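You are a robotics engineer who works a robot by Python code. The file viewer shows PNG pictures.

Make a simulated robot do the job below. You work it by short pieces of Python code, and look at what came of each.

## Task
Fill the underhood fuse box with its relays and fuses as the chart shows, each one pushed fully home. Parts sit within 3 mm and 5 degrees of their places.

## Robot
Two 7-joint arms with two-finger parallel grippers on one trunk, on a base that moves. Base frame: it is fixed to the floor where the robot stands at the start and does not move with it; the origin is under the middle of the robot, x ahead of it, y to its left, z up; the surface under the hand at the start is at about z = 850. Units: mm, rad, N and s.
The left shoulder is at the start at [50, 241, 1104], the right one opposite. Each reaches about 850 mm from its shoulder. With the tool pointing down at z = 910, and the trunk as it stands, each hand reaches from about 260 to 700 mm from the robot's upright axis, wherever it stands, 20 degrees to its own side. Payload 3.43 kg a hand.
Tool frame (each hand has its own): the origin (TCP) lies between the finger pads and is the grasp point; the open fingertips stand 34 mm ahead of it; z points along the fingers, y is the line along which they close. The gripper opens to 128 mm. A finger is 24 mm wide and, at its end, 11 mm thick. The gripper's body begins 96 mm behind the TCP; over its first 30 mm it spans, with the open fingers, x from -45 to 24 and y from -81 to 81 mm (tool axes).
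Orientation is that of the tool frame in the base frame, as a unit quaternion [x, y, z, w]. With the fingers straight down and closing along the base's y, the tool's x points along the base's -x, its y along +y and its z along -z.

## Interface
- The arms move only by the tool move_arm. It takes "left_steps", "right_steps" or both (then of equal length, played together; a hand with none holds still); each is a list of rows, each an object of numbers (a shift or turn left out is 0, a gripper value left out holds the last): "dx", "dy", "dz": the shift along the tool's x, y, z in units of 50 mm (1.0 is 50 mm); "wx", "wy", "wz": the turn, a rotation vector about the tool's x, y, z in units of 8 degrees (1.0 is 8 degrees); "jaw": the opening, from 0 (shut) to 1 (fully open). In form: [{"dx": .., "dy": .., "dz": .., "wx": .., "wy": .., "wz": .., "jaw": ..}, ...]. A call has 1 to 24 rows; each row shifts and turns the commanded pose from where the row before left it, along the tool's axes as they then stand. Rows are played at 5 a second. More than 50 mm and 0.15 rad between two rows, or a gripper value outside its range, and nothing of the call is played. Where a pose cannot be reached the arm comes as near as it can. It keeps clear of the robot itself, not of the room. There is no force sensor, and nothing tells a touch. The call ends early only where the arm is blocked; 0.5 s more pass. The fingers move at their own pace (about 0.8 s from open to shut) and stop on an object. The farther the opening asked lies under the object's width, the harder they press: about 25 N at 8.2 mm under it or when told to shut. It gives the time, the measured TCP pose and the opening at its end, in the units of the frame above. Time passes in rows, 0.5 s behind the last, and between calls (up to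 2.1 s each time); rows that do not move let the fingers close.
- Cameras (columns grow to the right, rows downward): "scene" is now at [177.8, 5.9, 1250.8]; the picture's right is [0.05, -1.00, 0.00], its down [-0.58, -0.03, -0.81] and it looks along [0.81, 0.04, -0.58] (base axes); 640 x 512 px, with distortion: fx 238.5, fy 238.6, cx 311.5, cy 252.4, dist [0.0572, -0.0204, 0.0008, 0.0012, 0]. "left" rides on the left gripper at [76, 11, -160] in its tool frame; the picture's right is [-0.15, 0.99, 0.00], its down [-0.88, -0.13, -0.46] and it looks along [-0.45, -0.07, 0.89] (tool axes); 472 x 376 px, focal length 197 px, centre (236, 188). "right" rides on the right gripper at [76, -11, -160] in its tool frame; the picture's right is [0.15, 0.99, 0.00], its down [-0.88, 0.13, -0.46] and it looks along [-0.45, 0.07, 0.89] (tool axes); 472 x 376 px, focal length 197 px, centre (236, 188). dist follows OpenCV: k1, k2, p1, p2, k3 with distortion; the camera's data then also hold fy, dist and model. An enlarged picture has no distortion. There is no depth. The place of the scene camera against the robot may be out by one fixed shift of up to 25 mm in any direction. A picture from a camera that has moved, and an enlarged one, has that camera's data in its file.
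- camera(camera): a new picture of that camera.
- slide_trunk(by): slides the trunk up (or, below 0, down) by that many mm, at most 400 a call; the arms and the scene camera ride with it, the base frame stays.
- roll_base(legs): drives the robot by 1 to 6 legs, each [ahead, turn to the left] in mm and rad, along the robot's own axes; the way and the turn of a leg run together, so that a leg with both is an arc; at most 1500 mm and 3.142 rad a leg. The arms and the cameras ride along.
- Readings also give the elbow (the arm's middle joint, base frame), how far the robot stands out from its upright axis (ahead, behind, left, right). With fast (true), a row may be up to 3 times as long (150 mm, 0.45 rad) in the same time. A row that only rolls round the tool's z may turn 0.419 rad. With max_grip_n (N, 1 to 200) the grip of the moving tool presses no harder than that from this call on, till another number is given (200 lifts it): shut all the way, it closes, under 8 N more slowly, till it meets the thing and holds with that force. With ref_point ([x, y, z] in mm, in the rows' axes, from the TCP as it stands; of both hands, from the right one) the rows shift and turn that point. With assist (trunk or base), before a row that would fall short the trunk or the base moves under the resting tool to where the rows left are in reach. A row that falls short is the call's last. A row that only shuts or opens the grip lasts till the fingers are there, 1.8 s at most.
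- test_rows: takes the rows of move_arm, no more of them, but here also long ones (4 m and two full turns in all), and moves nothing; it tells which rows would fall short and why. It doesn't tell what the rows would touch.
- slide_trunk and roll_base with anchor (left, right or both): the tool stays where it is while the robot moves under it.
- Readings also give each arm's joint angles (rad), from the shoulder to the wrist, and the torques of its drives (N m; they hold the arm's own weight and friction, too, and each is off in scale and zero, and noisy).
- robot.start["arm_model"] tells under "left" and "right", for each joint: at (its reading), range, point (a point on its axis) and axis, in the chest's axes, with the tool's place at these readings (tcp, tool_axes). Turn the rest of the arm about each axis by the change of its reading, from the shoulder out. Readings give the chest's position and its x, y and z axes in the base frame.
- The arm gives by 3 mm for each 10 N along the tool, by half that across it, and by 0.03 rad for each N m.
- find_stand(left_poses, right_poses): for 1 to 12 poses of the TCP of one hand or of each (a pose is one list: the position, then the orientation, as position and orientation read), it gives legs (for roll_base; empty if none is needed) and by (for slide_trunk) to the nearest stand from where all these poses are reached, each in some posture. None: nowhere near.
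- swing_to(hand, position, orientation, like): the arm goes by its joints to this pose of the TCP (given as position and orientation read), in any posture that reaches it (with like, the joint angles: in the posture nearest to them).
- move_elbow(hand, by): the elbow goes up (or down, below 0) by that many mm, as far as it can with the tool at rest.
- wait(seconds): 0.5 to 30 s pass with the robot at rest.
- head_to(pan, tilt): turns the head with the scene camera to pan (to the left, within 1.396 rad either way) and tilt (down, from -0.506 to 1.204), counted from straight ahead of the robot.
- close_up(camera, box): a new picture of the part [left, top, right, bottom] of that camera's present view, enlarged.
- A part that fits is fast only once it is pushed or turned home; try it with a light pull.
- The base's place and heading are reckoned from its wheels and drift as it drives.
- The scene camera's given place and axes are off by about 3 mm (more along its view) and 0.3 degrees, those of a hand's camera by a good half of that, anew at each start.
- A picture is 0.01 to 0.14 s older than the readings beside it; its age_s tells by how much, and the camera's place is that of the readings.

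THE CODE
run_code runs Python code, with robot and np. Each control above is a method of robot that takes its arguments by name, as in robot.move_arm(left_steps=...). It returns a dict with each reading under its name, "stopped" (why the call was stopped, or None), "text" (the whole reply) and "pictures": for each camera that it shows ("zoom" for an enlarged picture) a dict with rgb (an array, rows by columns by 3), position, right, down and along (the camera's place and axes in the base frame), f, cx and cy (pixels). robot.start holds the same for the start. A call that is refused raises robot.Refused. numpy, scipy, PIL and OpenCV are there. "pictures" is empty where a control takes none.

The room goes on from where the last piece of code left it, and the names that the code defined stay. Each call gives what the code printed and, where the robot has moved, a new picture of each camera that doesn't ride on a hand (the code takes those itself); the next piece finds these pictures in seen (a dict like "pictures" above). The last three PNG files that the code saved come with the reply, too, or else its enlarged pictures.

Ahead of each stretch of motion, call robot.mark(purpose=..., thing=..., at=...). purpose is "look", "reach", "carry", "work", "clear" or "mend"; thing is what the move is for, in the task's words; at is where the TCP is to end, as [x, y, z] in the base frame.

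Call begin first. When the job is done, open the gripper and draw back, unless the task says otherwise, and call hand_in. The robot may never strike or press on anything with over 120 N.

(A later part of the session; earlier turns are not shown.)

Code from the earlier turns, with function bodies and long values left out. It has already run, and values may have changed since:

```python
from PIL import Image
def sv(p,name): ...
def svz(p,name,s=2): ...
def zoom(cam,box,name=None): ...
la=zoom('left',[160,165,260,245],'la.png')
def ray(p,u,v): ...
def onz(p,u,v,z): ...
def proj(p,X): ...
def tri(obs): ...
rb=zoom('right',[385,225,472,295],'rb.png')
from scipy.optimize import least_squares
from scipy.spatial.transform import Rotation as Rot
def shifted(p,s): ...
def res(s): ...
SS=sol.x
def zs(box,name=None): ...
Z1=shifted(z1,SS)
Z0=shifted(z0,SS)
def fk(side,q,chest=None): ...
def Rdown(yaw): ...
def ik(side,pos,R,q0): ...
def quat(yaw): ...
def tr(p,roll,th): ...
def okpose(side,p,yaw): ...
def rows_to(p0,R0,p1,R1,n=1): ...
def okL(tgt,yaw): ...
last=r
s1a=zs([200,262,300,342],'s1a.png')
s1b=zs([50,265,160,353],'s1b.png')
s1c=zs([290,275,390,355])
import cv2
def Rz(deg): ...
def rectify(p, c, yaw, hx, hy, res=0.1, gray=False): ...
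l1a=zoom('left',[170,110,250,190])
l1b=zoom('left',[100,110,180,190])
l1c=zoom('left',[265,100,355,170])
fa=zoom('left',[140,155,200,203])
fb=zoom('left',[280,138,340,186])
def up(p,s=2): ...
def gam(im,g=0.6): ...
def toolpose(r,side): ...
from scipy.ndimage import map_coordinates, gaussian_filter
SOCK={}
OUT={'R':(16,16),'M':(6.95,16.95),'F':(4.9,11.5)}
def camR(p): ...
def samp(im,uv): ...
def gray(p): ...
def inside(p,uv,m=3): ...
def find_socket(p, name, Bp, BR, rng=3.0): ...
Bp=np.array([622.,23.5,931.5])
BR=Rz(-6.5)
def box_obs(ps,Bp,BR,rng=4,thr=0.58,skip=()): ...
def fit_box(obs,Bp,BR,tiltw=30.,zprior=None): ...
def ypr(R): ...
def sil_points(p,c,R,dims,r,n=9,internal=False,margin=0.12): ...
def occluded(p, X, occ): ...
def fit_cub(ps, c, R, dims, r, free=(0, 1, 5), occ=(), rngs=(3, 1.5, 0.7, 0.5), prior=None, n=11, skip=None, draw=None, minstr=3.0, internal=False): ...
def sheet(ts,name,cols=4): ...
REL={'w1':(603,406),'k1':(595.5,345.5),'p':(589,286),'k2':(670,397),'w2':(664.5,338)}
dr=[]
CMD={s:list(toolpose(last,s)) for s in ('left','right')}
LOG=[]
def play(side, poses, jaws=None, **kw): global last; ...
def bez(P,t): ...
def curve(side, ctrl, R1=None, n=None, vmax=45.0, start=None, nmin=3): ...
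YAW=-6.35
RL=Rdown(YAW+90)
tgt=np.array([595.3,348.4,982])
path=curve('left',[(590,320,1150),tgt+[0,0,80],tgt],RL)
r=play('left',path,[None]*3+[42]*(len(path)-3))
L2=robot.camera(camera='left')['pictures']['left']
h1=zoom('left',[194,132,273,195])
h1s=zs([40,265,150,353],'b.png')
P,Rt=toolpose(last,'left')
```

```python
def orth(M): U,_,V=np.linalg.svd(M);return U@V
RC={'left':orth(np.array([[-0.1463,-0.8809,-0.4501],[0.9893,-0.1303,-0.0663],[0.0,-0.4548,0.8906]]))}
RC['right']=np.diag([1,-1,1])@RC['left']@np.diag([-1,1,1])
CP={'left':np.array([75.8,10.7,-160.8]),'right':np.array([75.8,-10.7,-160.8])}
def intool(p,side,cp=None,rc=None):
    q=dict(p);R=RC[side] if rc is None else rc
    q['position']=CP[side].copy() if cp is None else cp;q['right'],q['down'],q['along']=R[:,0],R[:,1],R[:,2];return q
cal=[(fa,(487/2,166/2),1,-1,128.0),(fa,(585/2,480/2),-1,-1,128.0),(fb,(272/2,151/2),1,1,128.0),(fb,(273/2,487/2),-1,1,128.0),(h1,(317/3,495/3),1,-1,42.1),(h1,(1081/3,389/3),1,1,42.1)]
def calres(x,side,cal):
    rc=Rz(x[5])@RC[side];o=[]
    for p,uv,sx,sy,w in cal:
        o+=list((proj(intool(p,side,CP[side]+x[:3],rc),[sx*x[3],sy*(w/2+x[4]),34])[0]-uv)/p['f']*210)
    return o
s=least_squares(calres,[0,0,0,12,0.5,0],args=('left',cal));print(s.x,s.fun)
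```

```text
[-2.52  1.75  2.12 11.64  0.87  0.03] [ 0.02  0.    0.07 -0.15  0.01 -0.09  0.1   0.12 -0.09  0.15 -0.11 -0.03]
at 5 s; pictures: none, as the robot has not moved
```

```python
DCP={'left':s.x[:3].copy()};CP0={k:v.copy() for k,v in CP.items()};RC0={k:v.copy() for k,v in RC.items()}
CP['left']=CP0['left']+DCP['left']
def toworld(p,side,P,R):
    q=dict(p);M=R@RC[side];q['position']=P+R@CP[side];q['right'],q['down'],q['along']=M[:,0],M[:,1],M[:,2];return q
def tool_from(p,r,side):
    # best tool pose from the readings and the picture's own pose
    P,R=toolpose(r,side);R2=camR(p)@RC0[side].T;Rm=orth(R+R2);P2=np.array(p['position'])-Rm@CP0[side]
    return (P+P2)/2,Rm
P,Rt=tool_from(h1,last,'left');print(P,ypr(Rt))
H1=toworld(h1,'left',P,Rt)
Lc=toworld(l1c,'left',np.array([575.1,176.9,1225.5]),Rdown(0))
def fing_occ(P,R,w,m=1.0):
    return [(P+R@np.array([0,sg*(w/2+7),-30]),R,np.array([12+m,7.5+m,64+m])) for sg in(-1,1)]
dr=[]
for r_ in (1.0,1.5,2.0):
    c,R,d,info=fit_cub([H1,Lc],(595.3,348.4,917),Rz(YAW),(28,28,25.5),r_,free=(0,1,2,5,6,7,8),draw=dr);print(r_,c,ypr(R),d,info)
    c,R,d,info=fit_cub([H1],(595.3,348.4,917),Rz(YAW),(28,28,25.5),r_,free=(0,1,2,5,8));print(r_,c,ypr(R),d,info,Rt.T@(c-P))
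sheet(dr,'a.png',2)
ob=box_obs([toworld(p,'left',np.array([575.1,176.9,1225.5]),Rdown(0)) for p in (l1a,l1b)],Bp,BR,5,0.55);a,b,e=fit_box(ob,Bp,BR,3);print(len(ob),a,ypr(b),e)
```

```text
[594.27 348.76 983.39] [ -96.36   -0.01 -179.99]
1.0 [598.45 350.8  909.46] [-6.19  0.    0.  ] [28.03 27.41 27.52] {'n': 130, 'inl': 108, 'mad': 0.072}
1.0 [598.41 350.68 910.48] [-6.08  0.    0.  ] [28.   28.   26.67] {'n': 66, 'inl': 65, 'mad': 0.056} [-2.39 -3.89 72.92]
1.5 [598.56 351.03 908.83] [-6.21  0.    0.  ] [28.2  27.94 27.05] {'n': 130, 'inl': 110, 'mad': 0.084}
1.5 [598.37 350.46 911.09] [-6.06  0.    0.  ] [28.   28.   27.11] {'n': 66, 'inl': 63, 'mad': 0.051} [-2.17 -3.87 72.3 ]
2.0 [598.68 351.23 908.31] [-6.17  0.    0.  ] [28.38 28.4  26.76] {'n': 131, 'inl': 116, 'mad': 0.055}
2.0 [598.32 350.19 911.9 ] [-5.93  0.    0.  ] [28.  28.  27.4] {'n': 66, 'inl': 61, 'mad': 0.061} [-1.89 -3.86 71.49]
20 [621.65  24.63 929.39] [-6.35 -0.01  0.02] 0.06596221980353888
at 5 s; pictures: a.png
```

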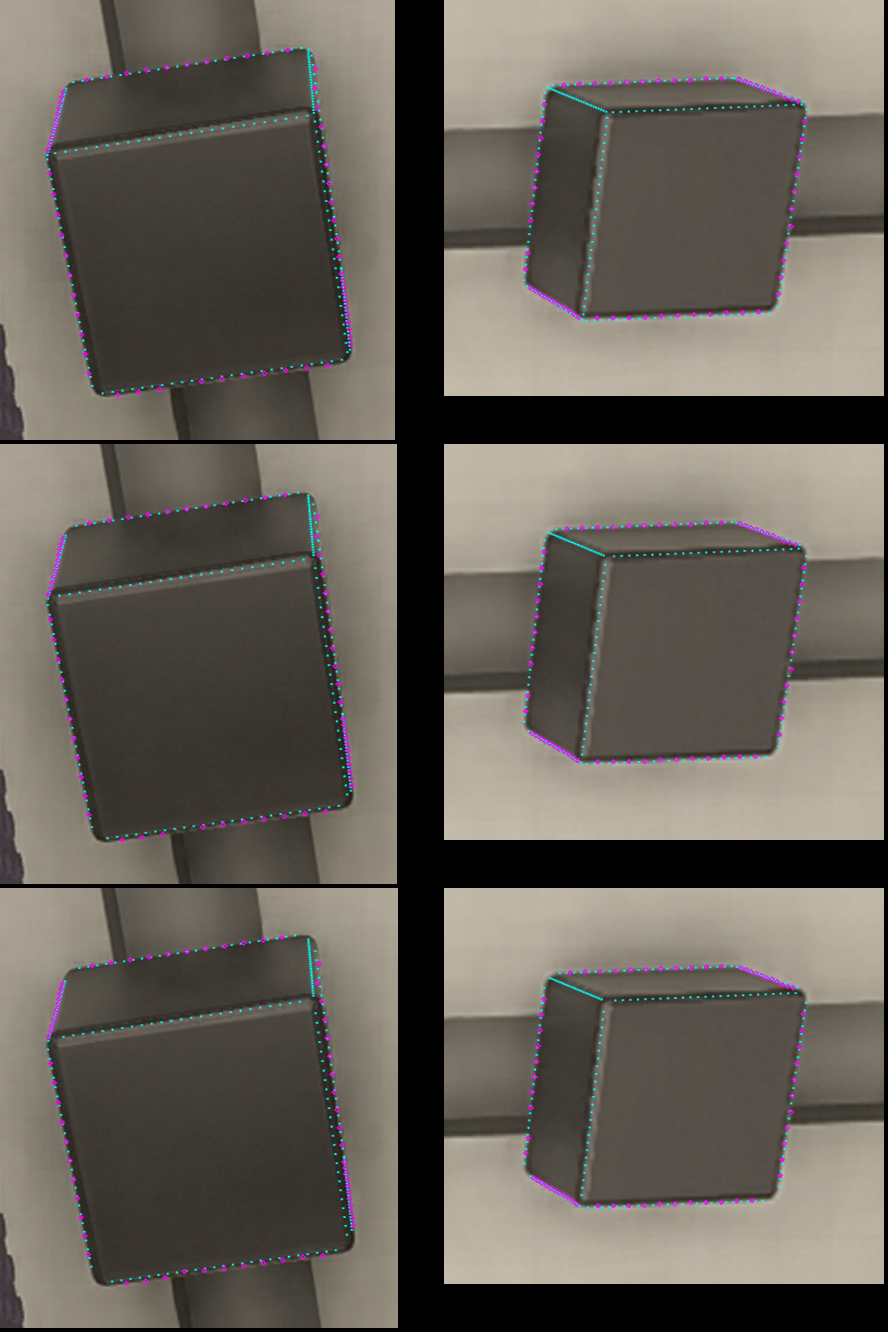

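```python
Bp=np.array([621.65,24.63,929.4]);BR=Rz(-6.35)
ob=box_obs([s1a,s1c],Bp,BR,5,0.55);a,b,e=fit_box(ob,Bp,BR,0.01);print(a,ypr(b),e)
SC=(a,b)
def retie(p,a,b,Bp,BR):
    # move the camera so that the box it sees at (a,b) lands on (Bp,BR)
    q=dict(p);M=BR@b.T;q['position']=Bp+M@(np.array(p['position'])-a)
    for k in('right','down','along'):q[k]=M@p[k]
    return q
S1b=retie(s1b,a,b,Bp,BR);H1s=retie(h1s,a,b,Bp,BR);print(S1b['position'],s1b['position'],h1s['position'],camR(s1b).T@camR(h1s))
dr=[]
for ps in ([S1b,H1],[S1b,Lc],[S1b,Lc,H1]):
    c,R,d,info=fit_cub(ps,(597,349.5,914),Rz(YAW),(28,28,25.5),1.5,free=(0,1,2,5,6,7,8),rngs=(4,3,1.5,0.7,0.5));print(c,ypr(R),d,info)
im=gam(up(H1s)).copy()
for X in [(11.64*sx,21.9*sy,34) for sx in(-1,1) for sy in (-1,1)]:
    u,v=proj(H1s,P+Rt@np.array(X))[0]*2; cv2.circle(im,(int(u),int(v)),3,(0,255,0),1)
Image.fromarray(im).save('a.png')
```

```text
[620.39  23.08 932.62] [-6.39  0.24  0.13] 0.020906913232530664
[ 339.61  -10.85 1245.72] [ 339.55  -13.03 1249.94] [ 339.75  -13.03 1250.04] [[ 1.  0.  0.]
 [-0.  1. -0.]
 [-0.  0.  1.]]
[598.08 349.77 913.52] [-6.17  0.    0.  ] [27.75 27.94 26.03] {'n': 130, 'inl': 122, 'mad': 0.061}
[597.46 349.15 914.33] [-6.33  0.    0.  ] [27.83 27.8  25.76] {'n': 129, 'inl': 119, 'mad': 0.06}
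[597.95 349.66 913.69] [-6.34  0.    0.  ] [27.76 27.88 25.97] {'n': 190, 'inl': 127, 'mad': 0.151}
at 5 s; pictures: a.png
```

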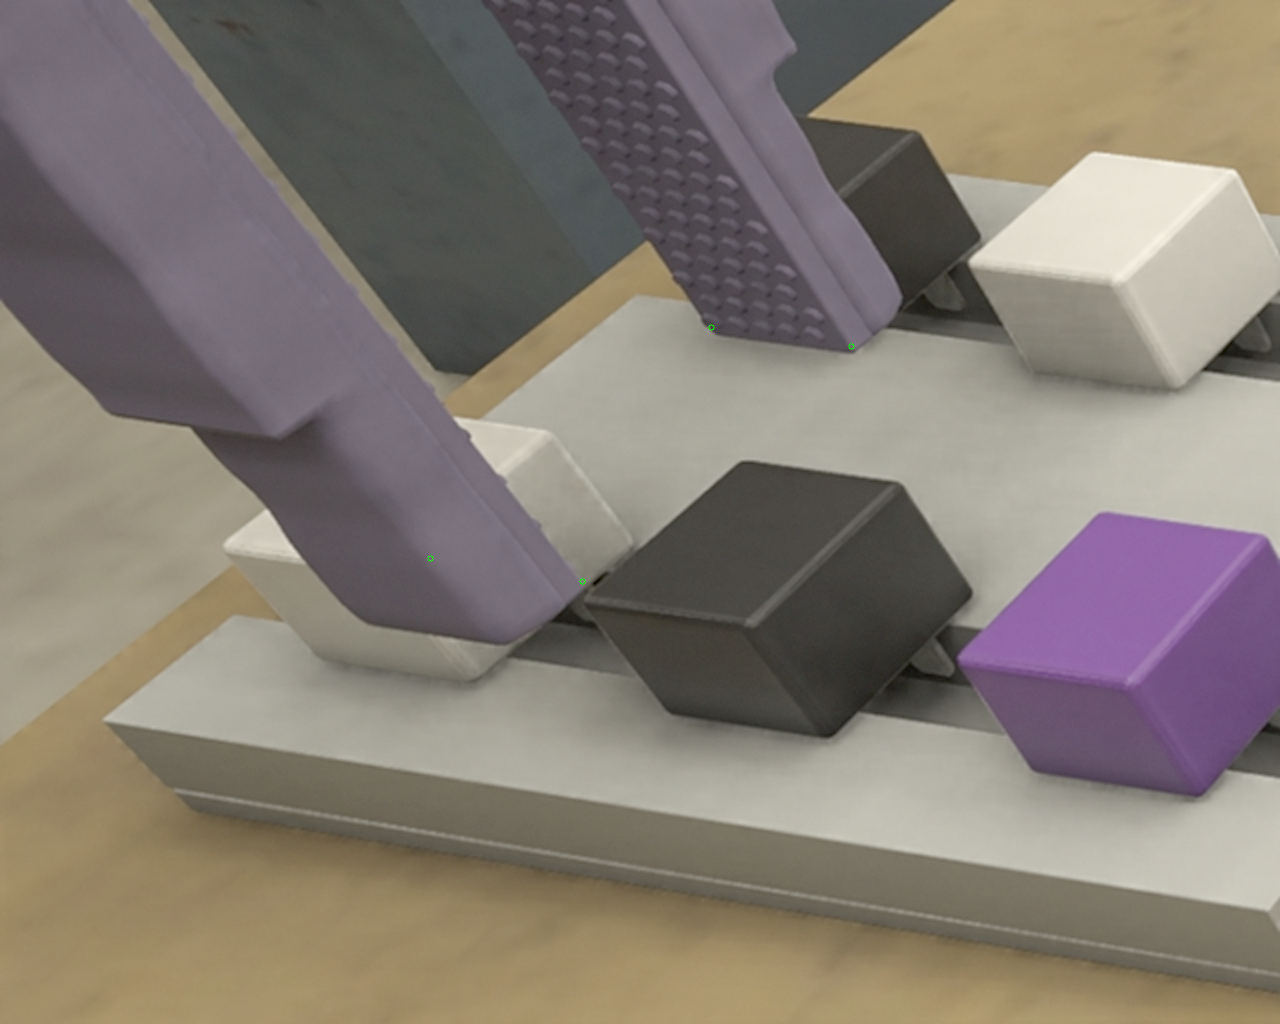

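```python
DIM={'R':(27.85,27.85,26.0)};RAD={'R':1.5}
c,R,d,info=fit_cub([H1],(598,349.7,913.6),Rz(YAW),DIM['R'],1.5,free=(0,1,5));print(c,ypr(R),info)
delta=np.r_[c[:2]-P[:2],940.6-P[2]];print(delta)
p0=CMD['left'][0];tgt=p0+delta
path=curve('left',[np.r_[tgt[:2],p0[2]-8],np.r_[tgt[:2],p0[2]-16],tgt],n=5)
robot.mark(purpose='reach',thing='black relay',at=list(map(float,tgt)))
r=play('left',path+[path[-1]]*2,[None]*6+[0])
def hz(side,X,half=40):
    # enlarged hand picture round the tool-frame point X
    u,v=proj(dict(intool({},side),f=197.1,cx=236.,cy=188.),X)[0]
    return zoom(side,[u-half,v-half*0.797,u+half,v+half*0.797])
g1=hz('left',(0,0,27));G1=intool(g1,'left')
dr=[];RT=Rdown(90).T   # part axes (x depth, y width, z up) in the tool frame
c,R,d,info=fit_cub([G1],(0,0,27),RT,DIM['R'],1.5,free=(0,1,2,4,5),draw=dr,occ=fing_occ(np.zeros(3),np.eye(3),30,0));print(c,ypr(RT.T@R),info)
sheet(dr,'a.png');Image.fromarray(gam(up(g1,2))).save('b.png')
```

```text
[598.09 349.67 913.6 ] [-6.29  0.    0.  ] {'n': 66, 'inl': 62, 'mad': 0.049}
[  3.81   0.92 -42.79]
t=7.3 left cmd [599.11 349.32 939.21] meas-cmd [-0.91  0.08  0.49] rot(deg) [0.09 0.08 0.03] w 26.7 chest [171.9, 1.4, 1105.1] 
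[-0.48  0.06 24.97] [ 0.11 -0.16 -0.  ] {'n': 61, 'inl': 52, 'mad': 0.053}
at 7 s; pictures: scene, a.png, b.png
```

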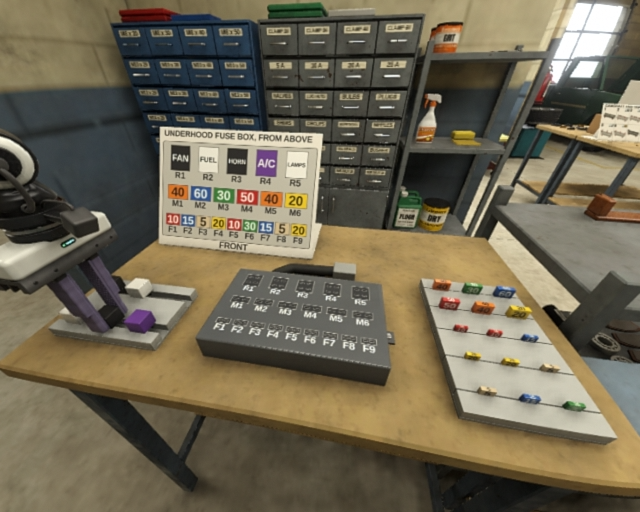

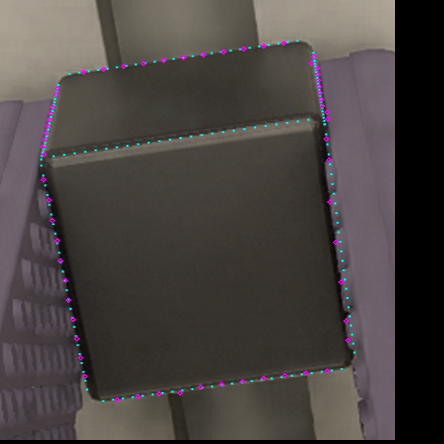

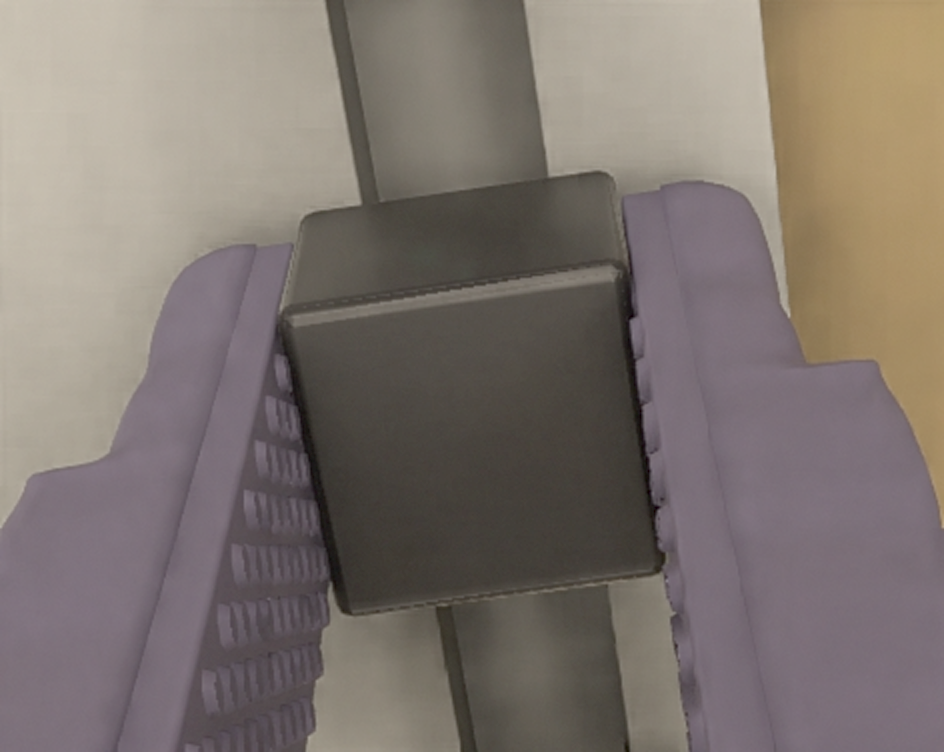

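```python
def sock(k): return Bp+BR@SOCK[k]
PARTS={}  # name -> (centre, kind)
for k,(x,y) in dict(w1=(604.52,409.25),p=(590.72,289.18),k2=(673.88,400.96),w2=(667.12,341.05)).items():
    c,R,d,info=fit_cub([S1b],(x+0.5,y+0.5,913.6),Rz(YAW),DIM['R'],1.5,free=(0,1,5));print(k,c,ypr(R),info);PARTS[k]=(c,'R')
def obstacles():
    o=[('box',Bp+BR@np.array([-0.,3,-24]),np.array([86,146,24.]))]
    for k,(c,kind) in PARTS.items(): o.append((k,c,np.array(DIM[kind])/2))
    return o
def clearance(side,path,w,held=None,skip=(),sub=4):
    # held: (half x in tool, half y in tool, lowest z in tool)
    pts=[(x,sg*(w/2+y),z) for x in(-12,0,12) for sg in(-1,1) for y in(0,5.5,11) for z in(34,24,10)]
    if held: pts+=[(x*held[0],y*held[1],z) for x in(-1,0,1) for y in(-1,0,1) for z in(held[2],held[2]-12)]
    pts=np.array(pts,float);best={};prev=CMD[side]
    for P,R in path:
        for t in np.linspace(0,1,sub+1)[1:]:
            W=pts@R.T+prev[0]*(1-t)+P*t
            for k,c,h in obstacles():
                if k in skip: continue
                q=np.abs((W-c)@BR)-h;d=(np.linalg.norm(np.maximum(q,0),axis=1)+np.minimum(q.max(1),0)).min()
                best[k]=min(best.get(k,1e9),d)
        prev=(P,R)
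    return {k:round(float(v),1) for k,v in best.items() if v<25}
p0=CMD['left'][0];tgt=sock('R1')+[0.9,0,0];tgt[2]=990
path=curve('left',[p0+[0,0,70],p0+[0,0,100],p0+[0,0,100],tgt+[0,0,50],tgt+[0,0,35],tgt],vmax=42)
print(len(path),clearance('left',path,27,(14,14,53)));print(np.array([p for p,_ in path]))
print(play('left',path,test=True))
```

```text
w1 [604.87 409.51 913.6 ] [-5.9  0.   0. ] {'n': 65, 'inl': 55, 'mad': 0.052}
p [591.37 290.11 913.6 ] [-6.27  0.    0.  ] {'n': 66, 'inl': 63, 'mad': 0.025}
k2 [674.33 401.8  913.6 ] [-6.76  0.    0.  ] {'n': 66, 'inl': 53, 'mad': 0.053}
w2 [667.91 342.06 913.6 ] [-5.9  0.   0. ] {'n': 59, 'inl': 46, 'mad': 0.051}
11 {'box': 7.6}
[[ 599.11  349.32  946.87]
 [ 599.16  349.19  969.25]
 [ 600.97  344.45 1003.93]
 [ 612.23  314.93 1026.71]
 [ 626.46  277.64 1032.53]
 [ 640.85  239.91 1033.41]
 [ 655.23  202.21 1031.48]
 [ 669.5   164.79 1026.35]
 [ 681.4   133.6  1015.5 ]
 [ 685.64  122.48  997.66]
 [ 685.73  122.24  990.  ]]
every row is in reach
at 7 s; pictures: scene
```

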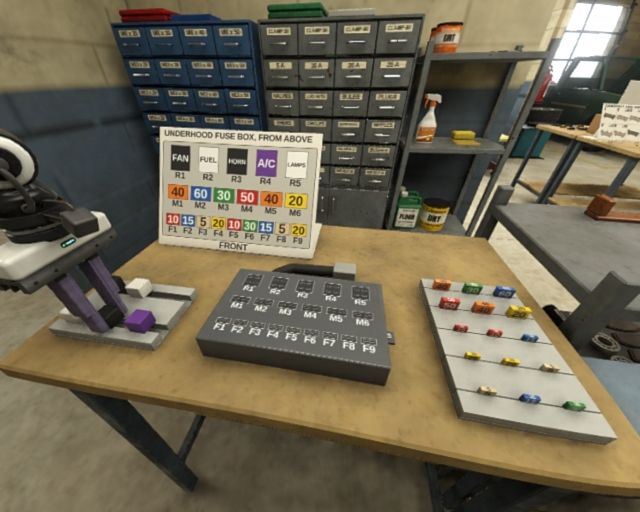

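```python
print(onz(Z0,36,432,884),onz(Z0,540,472,884))
assert onz(Z0,540,472,884)[0]>800
robot.mark(purpose='carry',thing='black relay',at=list(map(float,sock('R1')+[0,0,39])))
r=play('left',path)
L3=robot.camera(camera='left')['pictures']['left'];svz(L3,'a.png')
def sz(X,half=52):
    # enlarged scene picture round the world point X
    p=seen_scene;d=camR(p).T@(np.array(X)-(np.array(p['position'])+SS));x,y=d[:2]/d[2];r2=x*x+y*y;k=1+0.0572*r2-0.0204*r2*r2
    u,v=311.5+238.5*x*k,252.4+238.6*y*k
    u=min(max(u,half),640-half)
    return zs([u-half,v-half*0.8,u+half,v+half*0.8])
seen_scene=robot.camera(camera='scene')['pictures']['scene']
s3=sz(sock('R1')+[-10,-10,5]);Image.fromarray(gam(up(s3,2),0.8)).save('b.png')
g2=hz('left',(0,0,35));Image.fromarray(gam(up(g2,2))).save('c.png')
```

```text
[872.78 433.46 884.  ] [827.2   10.41 884.  ]
t=10.0 left cmd [685.73 122.24 990.  ] meas-cmd [ 1.77 -1.24  0.4 ] rot(deg) [0.09 0.08 0.03] w 26.7 chest [171.9, 1.4, 1105.1]
at 10 s; pictures: scene, a.png, b.png, c.png
```

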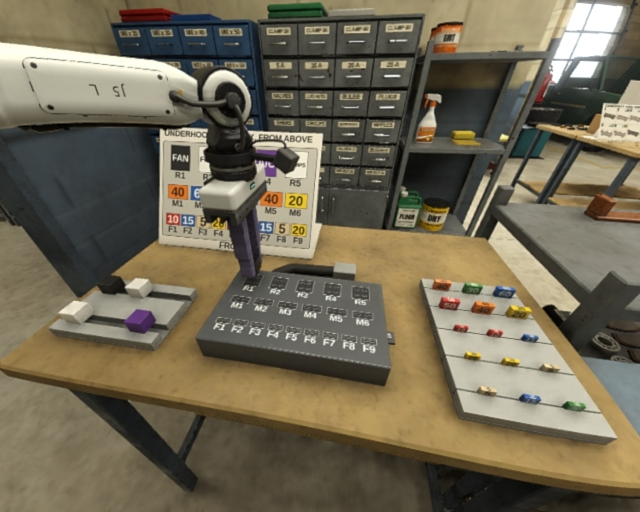

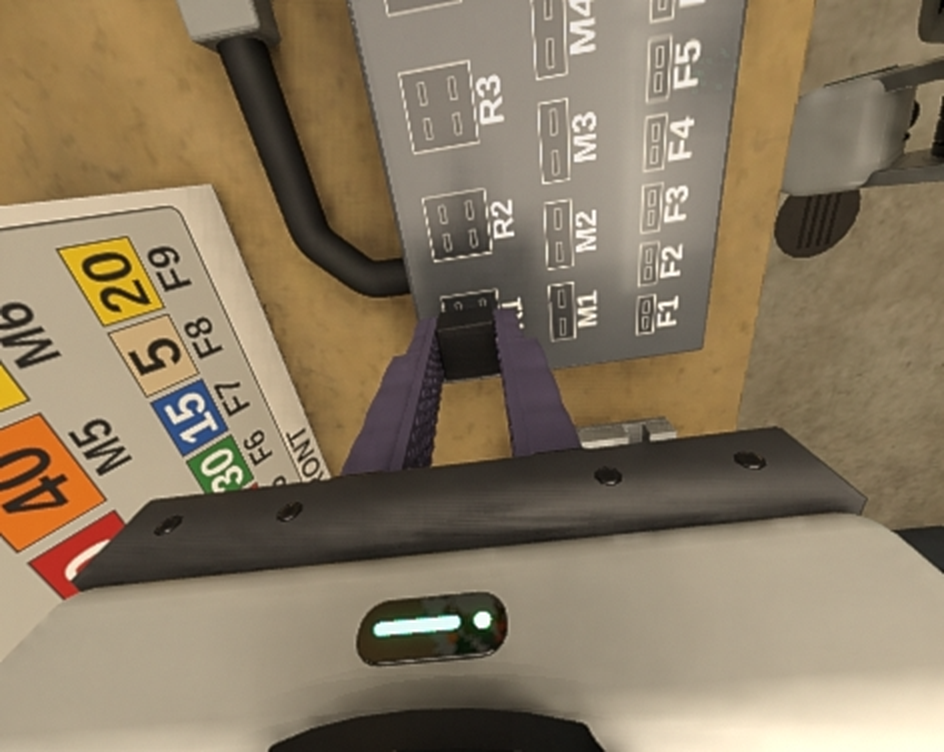

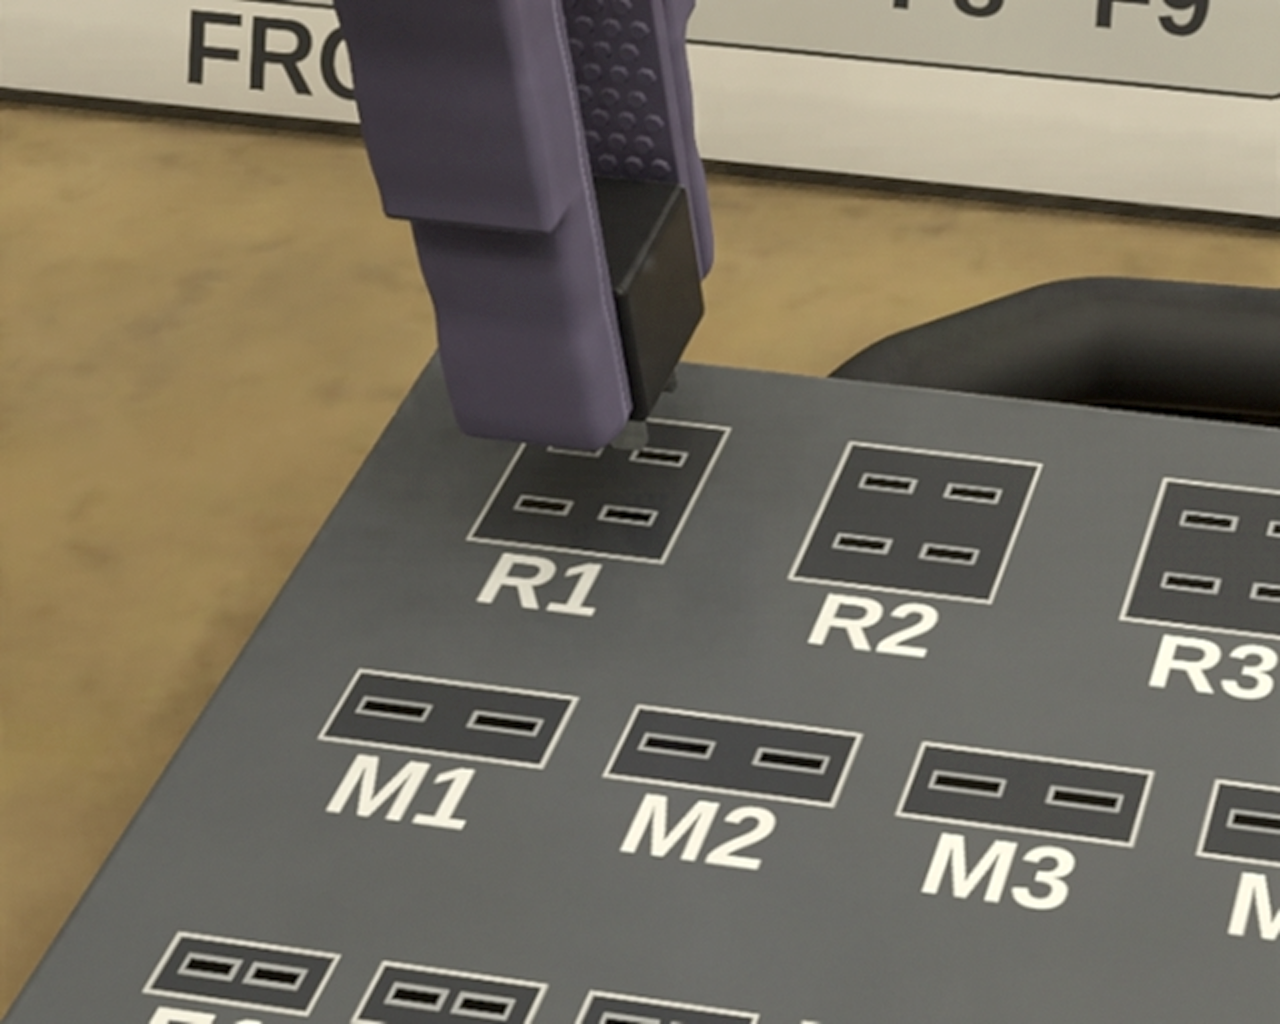

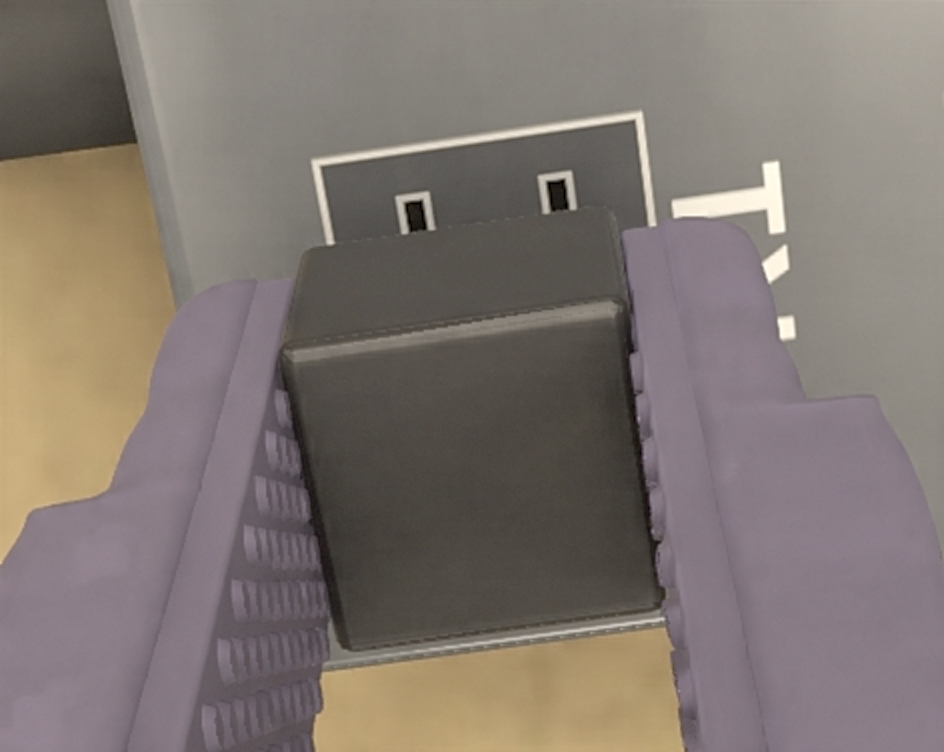

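```python
def hand_px(side,Xt): return proj(dict(intool({},side),f=197.1,cx=236.,cy=188.),Xt)
def locate_hand(side,target,filled=(),w=28,nmax=9):
    # tool pose in the box-tied world, from the free sockets near the target
    P,R=toolpose(last,side);P=P+OFF[side]
    cand=[k for k in SOCK if k not in filled and k!=target]
    cam=toworld(dict(f=197.1,cx=236.,cy=188.),side,P,R);occ=fing_occ(P,R,w,3)+[(P+R@np.array([-10,0,-126]),R,np.array([36,85,31.]))]
    vis=[]
    for k in cand:
        hx,hy=OUT[k[0]];C=(np.array([[hx,hy,0],[hx,-hy,0],[-hx,hy,0],[-hx,-hy,0]])+SOCK[k])@BR.T+Bp;uv=proj(cam,C)
        if uv.min()>6 and uv[:,0].max()<466 and uv[:,1].max()<225 and not occluded(cam,C,occ).any(): vis.append((np.linalg.norm(SOCK[k]-SOCK[target]),k,uv))
    vis.sort(key=lambda a:a[0]);vis=vis[:nmax];ps=[];done=set();obs=[]
    for _,k,uv in vis:
        if k in done: continue
        u,v=uv.mean(0);u=min(max(u,48),424);v=max(v,39);p=toworld(zoom(side,[u-47,v-37.5,u+47,v+37.5]),side,P,R);ps.append(p)
        for _,k2,_ in vis:
            if k2 in done: continue
            f=find_socket(p,k2,Bp,BR,4)
            if f and f[1]>0.6: obs.append((p,k2,f[0]));done.add(k2)
    a,b,e=fit_box(obs,Bp,BR,60.)
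    M=BR@b.T;P2=Bp+M@(P-a);R2=M@R
    print(' hand: sockets',sorted(done),'rms %.3f'%e,'tool',P2,'minus reading',P2-toolpose(last,side)[0],'rot',np.degrees(Rot.from_matrix(R2@CMD[side][1].T).as_rotvec()))
    return P2,R2
OFF={'left':np.zeros(3),'right':np.zeros(3)}
def locate_scene(ps,filled=()):
    ps=[retie(p,*SC,Bp,BR) for p in ps]
    ob=box_obs(ps,Bp,BR,3,0.68,skip=filled);a,b,e=fit_box(ob,Bp,BR,200.)
    print(' scene: sockets',len(ob),'rms %.3f'%e,a-Bp,ypr(b));return [retie(p,a,b,Bp,BR) for p in ps]
P,R=locate_hand('left','R1')
S3=locate_scene([s3,sz(sock('M3'))],('R1',))[0]
G2=toworld(g2,'left',P,R)
dr=[]
c,Rr,d,info=fit_cub([G2,S3],P+R@[-0.7,0,26],R@RT,DIM['R'],1.5,free=(0,1,2,3,4,5),draw=dr,occ=fing_occ(P,R,27.5,0));print(c,ypr(Rr),info,'in tool',R.T@(c-P),'to socket',BR.T@(c-sock('R1')))
sheet(dr,'a.png')
```

```text
hand: sockets ['F1', 'F2', 'F3', 'F4', 'M1', 'M2', 'M3'] rms 0.029 tool [686.67 120.29 991.23] minus reading [-0.83 -0.71  0.83] rot [ 0.06  0.07 -0.06]
 scene: sockets 14 rms 0.040 [ 0.4   0.13 -0.34] [-6.35 -0.01 -0.  ]
[686.81 120.86 966.75] [-5.92  2.19 -1.81] {'n': 54, 'inl': 49, 'mad': 0.052} in tool [-0.55 -0.11 24.48] to socket [ 2.12 -1.16 37.35]
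at 10 s; pictures: a.png
```

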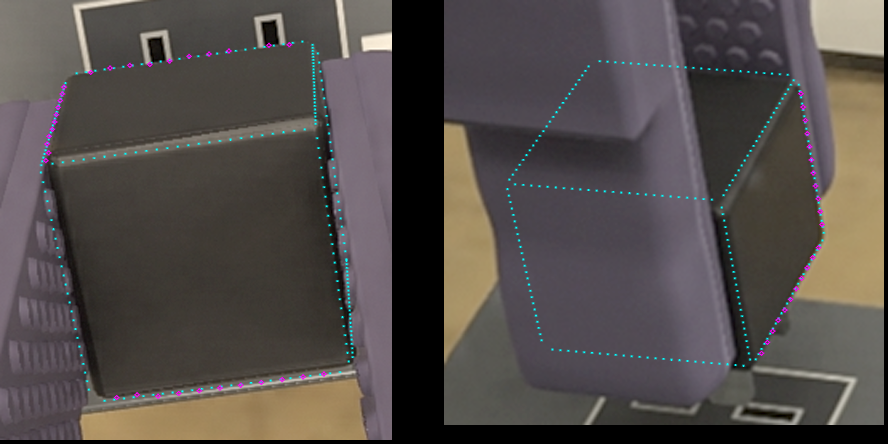

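```python
def fing_occ(P,R,w,m=1.0):
    return [(P+R@np.array([0,sg*(w/2+7),-30]),R,np.array([12+m,6.3+m,64+m])) for sg in(-1,1)]
G1w=toworld(g1,'left',P,R)
for ps in ([G1w,S3],[G2,S3]):
  for free in ((1,2),(1,2,3)):
    dr=[]
    c,Rr,d,info=fit_cub(ps,P+R@[-0.6,0.06,25.3],R@RT,DIM['R'],1.5,free=free,draw=dr,occ=fing_occ(P,R,27.9,0),rngs=(0.9,0.6,0.5));print(c,ypr(Rr),info,'in tool',R.T@(c-P),'to socket',BR.T@(c-sock('R1')))
sheet(dr,'a.png')
c=P+R@[-0.7,0.06,25.5];Rr=R@RT
im=gam(up(S3,4),0.7).copy()
for sx in(-7,7):
  for sy in(-7,7):
    for z,hw in((-13,3.15),(-22,3.15),(-24.5,1.5)):
      for e in(-1,1):
        u,v=proj(S3,c+Rr@np.array([sx,sy+e*hw,z]))[0]*4;cv2.circle(im,(int(u),int(v)),2,(0,255,0),-1)
Image.fromarray(im[600:1100,900:1600]).resize((1400,1000)).save('b.png')
```

```text
[686.64 120.84 966.23] [-6.41  0.08  0.05] {'n': 92, 'inl': 80, 'mad': 0.065} in tool [-0.51  0.06 25.  ] to socket [ 1.95 -1.19 36.83]
[686.64 120.85 966.21] [-6.41  0.08 -0.07] {'n': 92, 'inl': 80, 'mad': 0.061} in tool [-0.53  0.06 25.02] to socket [ 1.95 -1.18 36.81]
[686.64 120.85 966.27] [-6.41  0.08  0.05] {'n': 91, 'inl': 72, 'mad': 0.061} in tool [-0.53  0.06 24.96] to socket [ 1.95 -1.18 36.87]
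[686.64 120.84 966.31] [-6.41  0.08 -0.26] {'n': 91, 'inl': 72, 'mad': 0.062} in tool [-0.52  0.06 24.93] to socket [ 1.95 -1.19 36.91]
at 10 s; pictures: a.png, b.png
```

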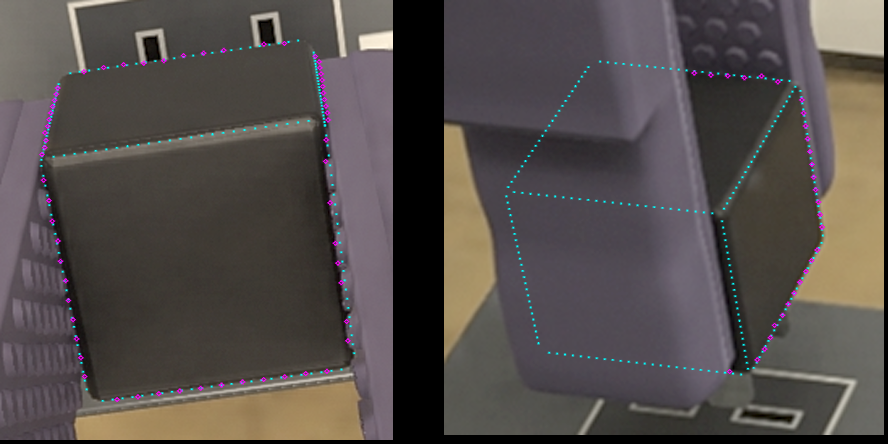

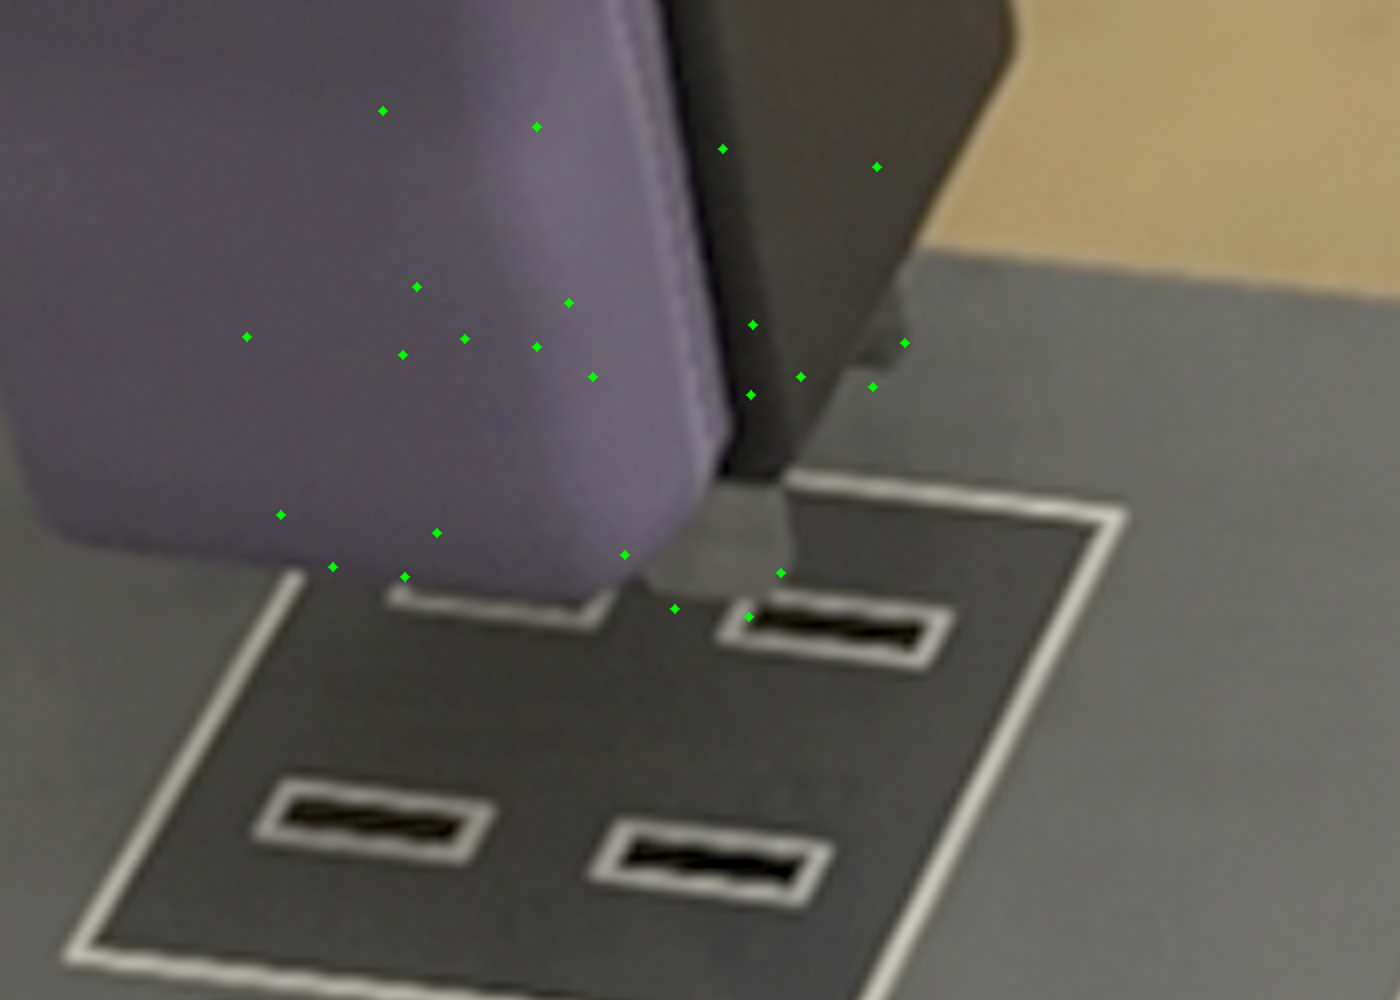

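```python
CT=np.array([-0.52,0.06,25.0])
p0=CMD['left'][0];tgt=p0-BR@np.array([1.95,-1.19,10.3])
robot.mark(purpose='carry',thing='black relay',at=list(map(float,sock('R1')+[0,0,38])))
r=play('left',curve('left',[np.r_[tgt[:2],p0[2]-3],tgt],n=3))
P,R=locate_hand('left','R1');print(BR.T@(P+R@CT-sock('R1')))
print(r['left_joint torques'])
```

```text
t=10.9 left cmd [683.93 123.64 979.7 ] meas-cmd [ 1.17 -0.24  1.  ] rot(deg) [0.09 0.08 0.03] w 26.7 chest [171.9, 1.4, 1105.1] 
 hand: sockets ['F1', 'F2', 'F3', 'F4', 'M1', 'M2', 'M3', 'R2', 'R3'] rms 0.020 tool [683.65 123.07 979.4 ] minus reading [-1.45 -0.33 -1.3 ] rot [ 0.09  0.09 -0.11]
[-1.37  1.25 25.  ]
[10.76, 0.65, 8.31, -3.22, -0.04, -0.11, 0.06]
at 11 s; pictures: scene, 245_zoom.png, 246_zoom.png, 247_zoom.png
```

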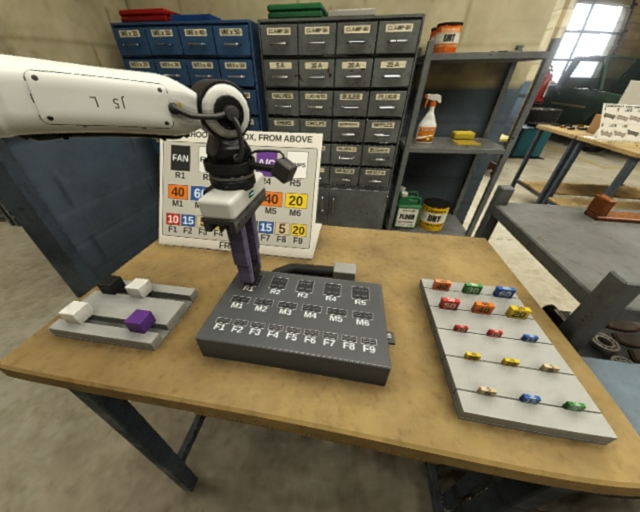

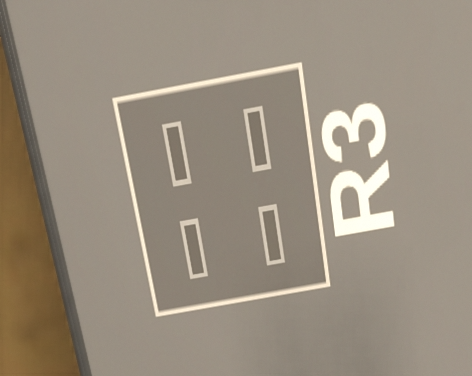

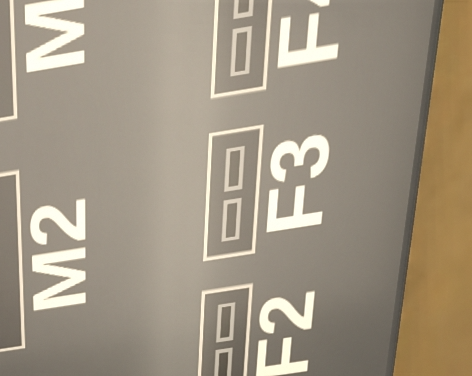

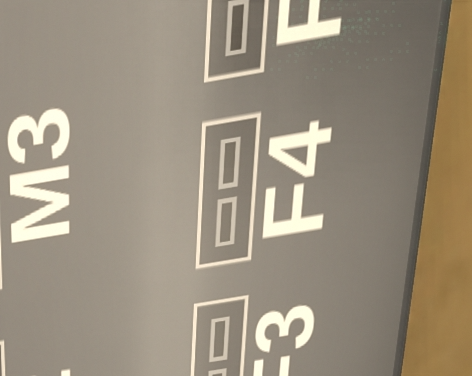

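```python
P,R=locate_hand('left','R1');print(BR.T@(P+R@CT-sock('R1')))
r=robot.camera(camera='left');print(r['text']);print(r['pictures']['left']['position'])
s4=sz(sock('R1')+[-10,-10,5]);Image.fromarray(gam(up(s4,2),0.8)).save('b.png')
S4=locate_scene([s4,sz(sock('M3'))],('R1',))[0]
for l in LOG: print(l[1],l[3]['left_position'],l[3]['left_joint angles'])
```

```text
hand: sockets ['F1', 'F2', 'F3', 'F4', 'M1', 'M2', 'M3', 'R2', 'R3'] rms 0.021 tool [683.65 123.07 979.4 ] minus reading [-1.45 -0.33 -1.3 ] rot [ 0.09  0.09 -0.11]
[-1.37  1.25 25.  ]
taken
[ 666.3   49.4 1140.5]
 scene: sockets 14 rms 0.041 [ 0.44  0.13 -0.34] [-6.35 -0.01 -0.  ]
[595.3 348.4 982. ] [593.6, 349.2, 983.0] [2.347, 1.098, -2.175, 1.827, -1.227, 1.595, -1.052]
[599.11 349.32 939.21] [598.2, 349.4, 939.7] [2.215, 1.127, -2.14, 1.857, -1.312, 1.522, -1.037]
[685.73 122.24 990.  ] [687.5, 121.0, 990.4] [2.087, 0.38, -1.977, 1.379, -1.065, 1.487, -0.805]
[683.93 123.64 979.7 ] [685.1, 123.4, 980.7] [2.075, 0.396, -1.984, 1.412, -1.079, 1.463, -0.794]
at 11 s; pictures: b.png
```

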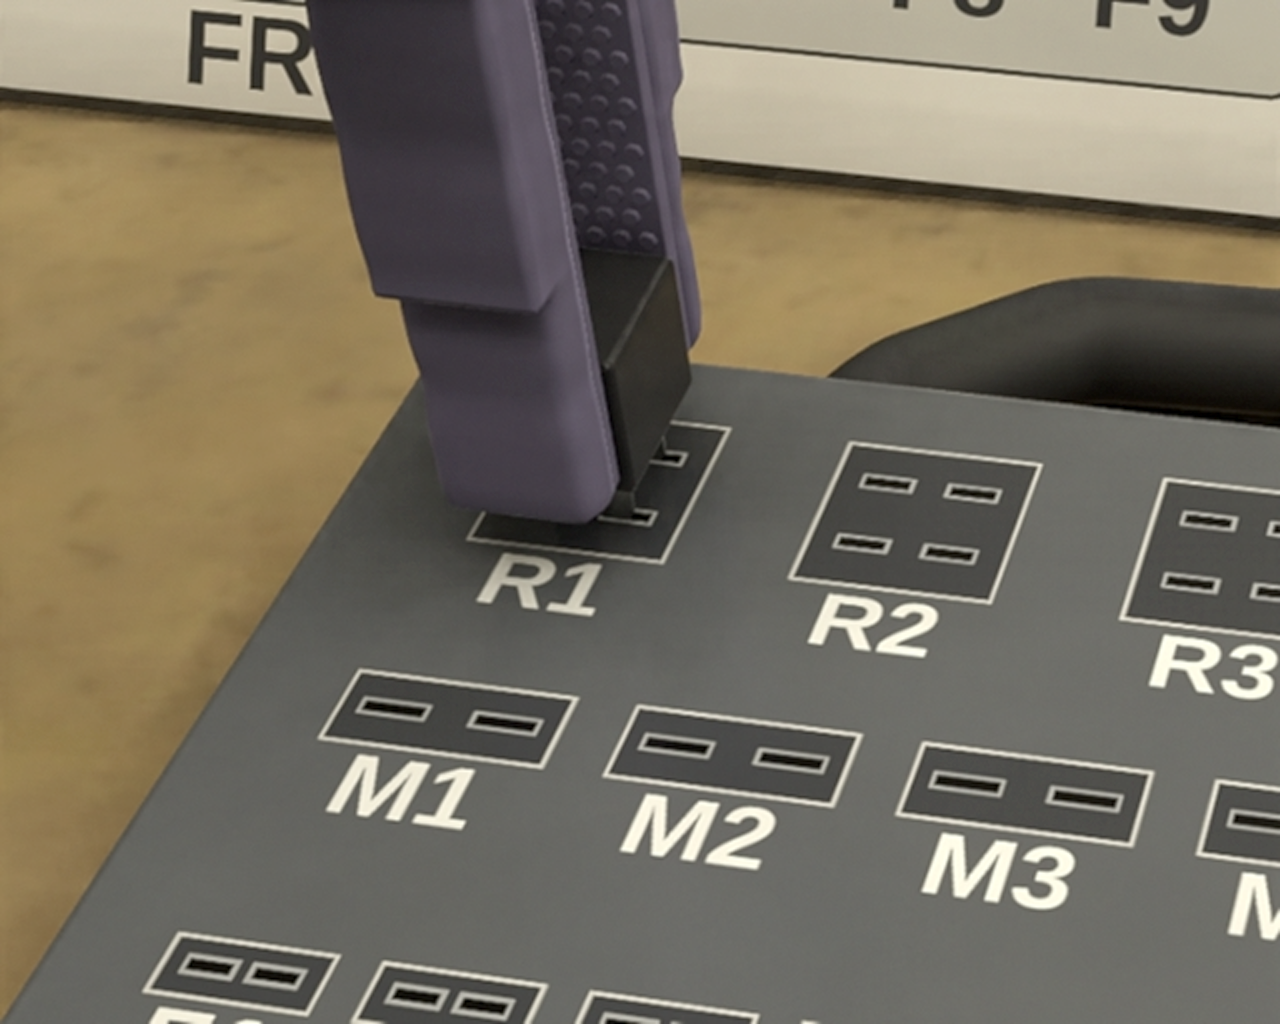

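```python
g4=toworld(hz('left',(0,0,35)),'left',P,R)
dr=[]
c,Rr,d,info=fit_cub([g4,S4],P+R@CT,R@RT,DIM['R'],1.5,free=(0,1,2),draw=dr,occ=fing_occ(P,R,27.9,0),rngs=(0.9,0.6,0.5));print(c,info,'in tool',R.T@(c-P),'to socket',BR.T@(c-sock('R1')))
sheet(dr,'a.png')
for l in LOG:
    r=l[3];p,Rf,e=fk('left',r['left_joint angles']);print(l[1],p+[171.5,0.7,1104.4]-l[1],np.degrees(Rot.from_matrix(Rf@l[2].T).as_rotvec()),r['chest position'],r['chest axes'],r['robot x, y, heading'],r['left_orientation'],r['right_position'])
```

```text
[683.89 123.7  954.02] {'n': 94, 'inl': 76, 'mad': 0.095} in tool [-0.62 -0.21 25.38] to socket [-1.1   1.34 24.62]
[595.3 348.4 982. ] [-1.53  0.58  1.21] [-0.03  0.07  0.03] [171.5, 0.7, 1104.4] [[1.0, 0.0005, 0.0001], [-0.0005, 1.0, 0.0], [-0.0001, 0.0, 1.0]] [170.9, -1.2, -0.002] [-0.667, 0.745, 0.0, 0.0] [493.2, -508.7, 1152.7]
[599.11 349.32 939.21] [-1.63 -0.47  0.34] [-0.08 -0.   -0.13] [171.9, 1.4, 1105.1] [[1.0, 0.0005, 0.0], [-0.0005, 1.0, 0.0], [0.0, 0.0, 1.0]] [170.9, -1.2, -0.002] [-0.667, 0.745, 0.001, 0.0] [493.3, -508.7, 1152.6]
[685.73 122.24 990.  ] [ 0.73 -1.72  1.18] [ 0.08  0.02 -0.1 ] [171.9, 1.4, 1105.1] [[1.0, 0.0005, -0.0001], [-0.0005, 1.0, -0.0001], [0.0001, 0.0001, 1.0]] [170.9, -1.2, -0.002] [-0.667, 0.745, 0.001, 0.0] [493.3, -508.6, 1152.5]
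[683.93 123.64 979.7 ] [-0.48 -0.93  0.16] [-0.01  0.06 -0.21] [171.9, 1.4, 1105.1] [[1.0, 0.0005, -0.0001], [-0.0005, 1.0, -0.0001], [0.0001, 0.0001, 1.0]] [170.9, -1.2, -0.002] [-0.667, 0.745, 0.001, 0.0] [493.3, -508.7, 1152.6]
at 11 s; pictures: a.png
```

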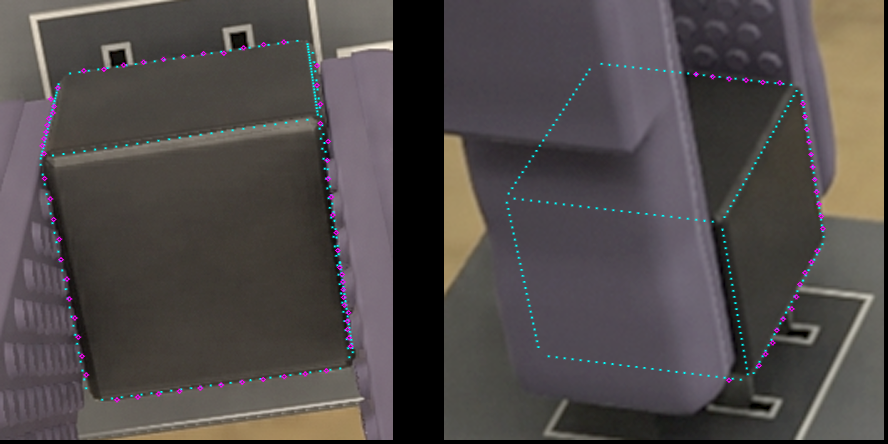

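```python
def fkpos(r,side): return fk(side,r[side+'_joint angles'])[0]
p0=CMD['left'][0];tgt=p0-BR@np.array([-1.25,1.3,0]);f0=fkpos(last,'left');P0=P.copy()
r=play('left',curve('left',[tgt],n=2))
P,R=locate_hand('left','R1');print(BR.T@(P+R@CT-sock('R1')),'cmd',tgt-p0,'seen',P-P0,'fk',fkpos(r,'left')-f0)
print(r['left_joint angles'],r['left_joint torques'])
Image.fromarray(np.zeros((8,8,3),np.uint8)).save('a.png')
```

```text
t=11.6 left cmd [685.03 122.21 979.7 ] meas-cmd [-0.43  1.09  0.3 ] rot(deg) [0.09 0.08 0.03] w 26.7 chest [171.9, 1.4, 1105.1] 
 hand: sockets ['F1', 'F2', 'F3', 'F4', 'M1', 'M2', 'M3', 'R2', 'R3'] rms 0.022 tool [683.94 122.21 979.47] minus reading [-0.66 -1.09 -0.53] rot [ 0.08  0.07 -0.09]
[-0.98  0.42 25.07] cmd [ 1.1  -1.43  0.  ] seen [ 0.29 -0.86  0.07] fk [ 0.55 -0.35  0.17]
[2.075, 0.394, -1.984, 1.41, -1.08, 1.463, -0.792] [10.3, 0.29, 8.18, -3.46, 0.0, -0.04, 0.1]
at 12 s; pictures: scene, a.png
```

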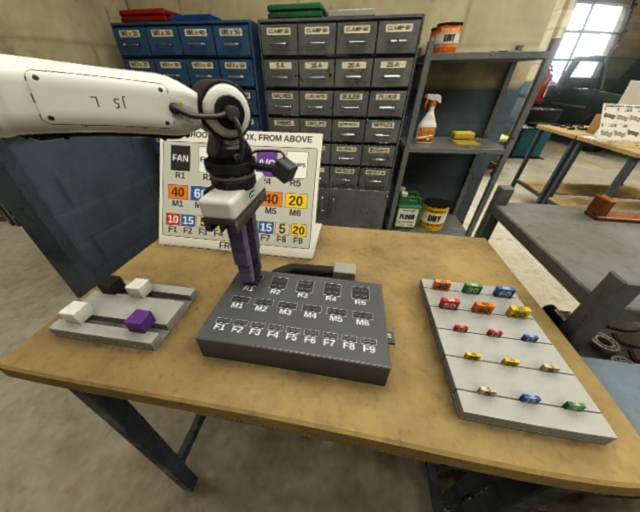

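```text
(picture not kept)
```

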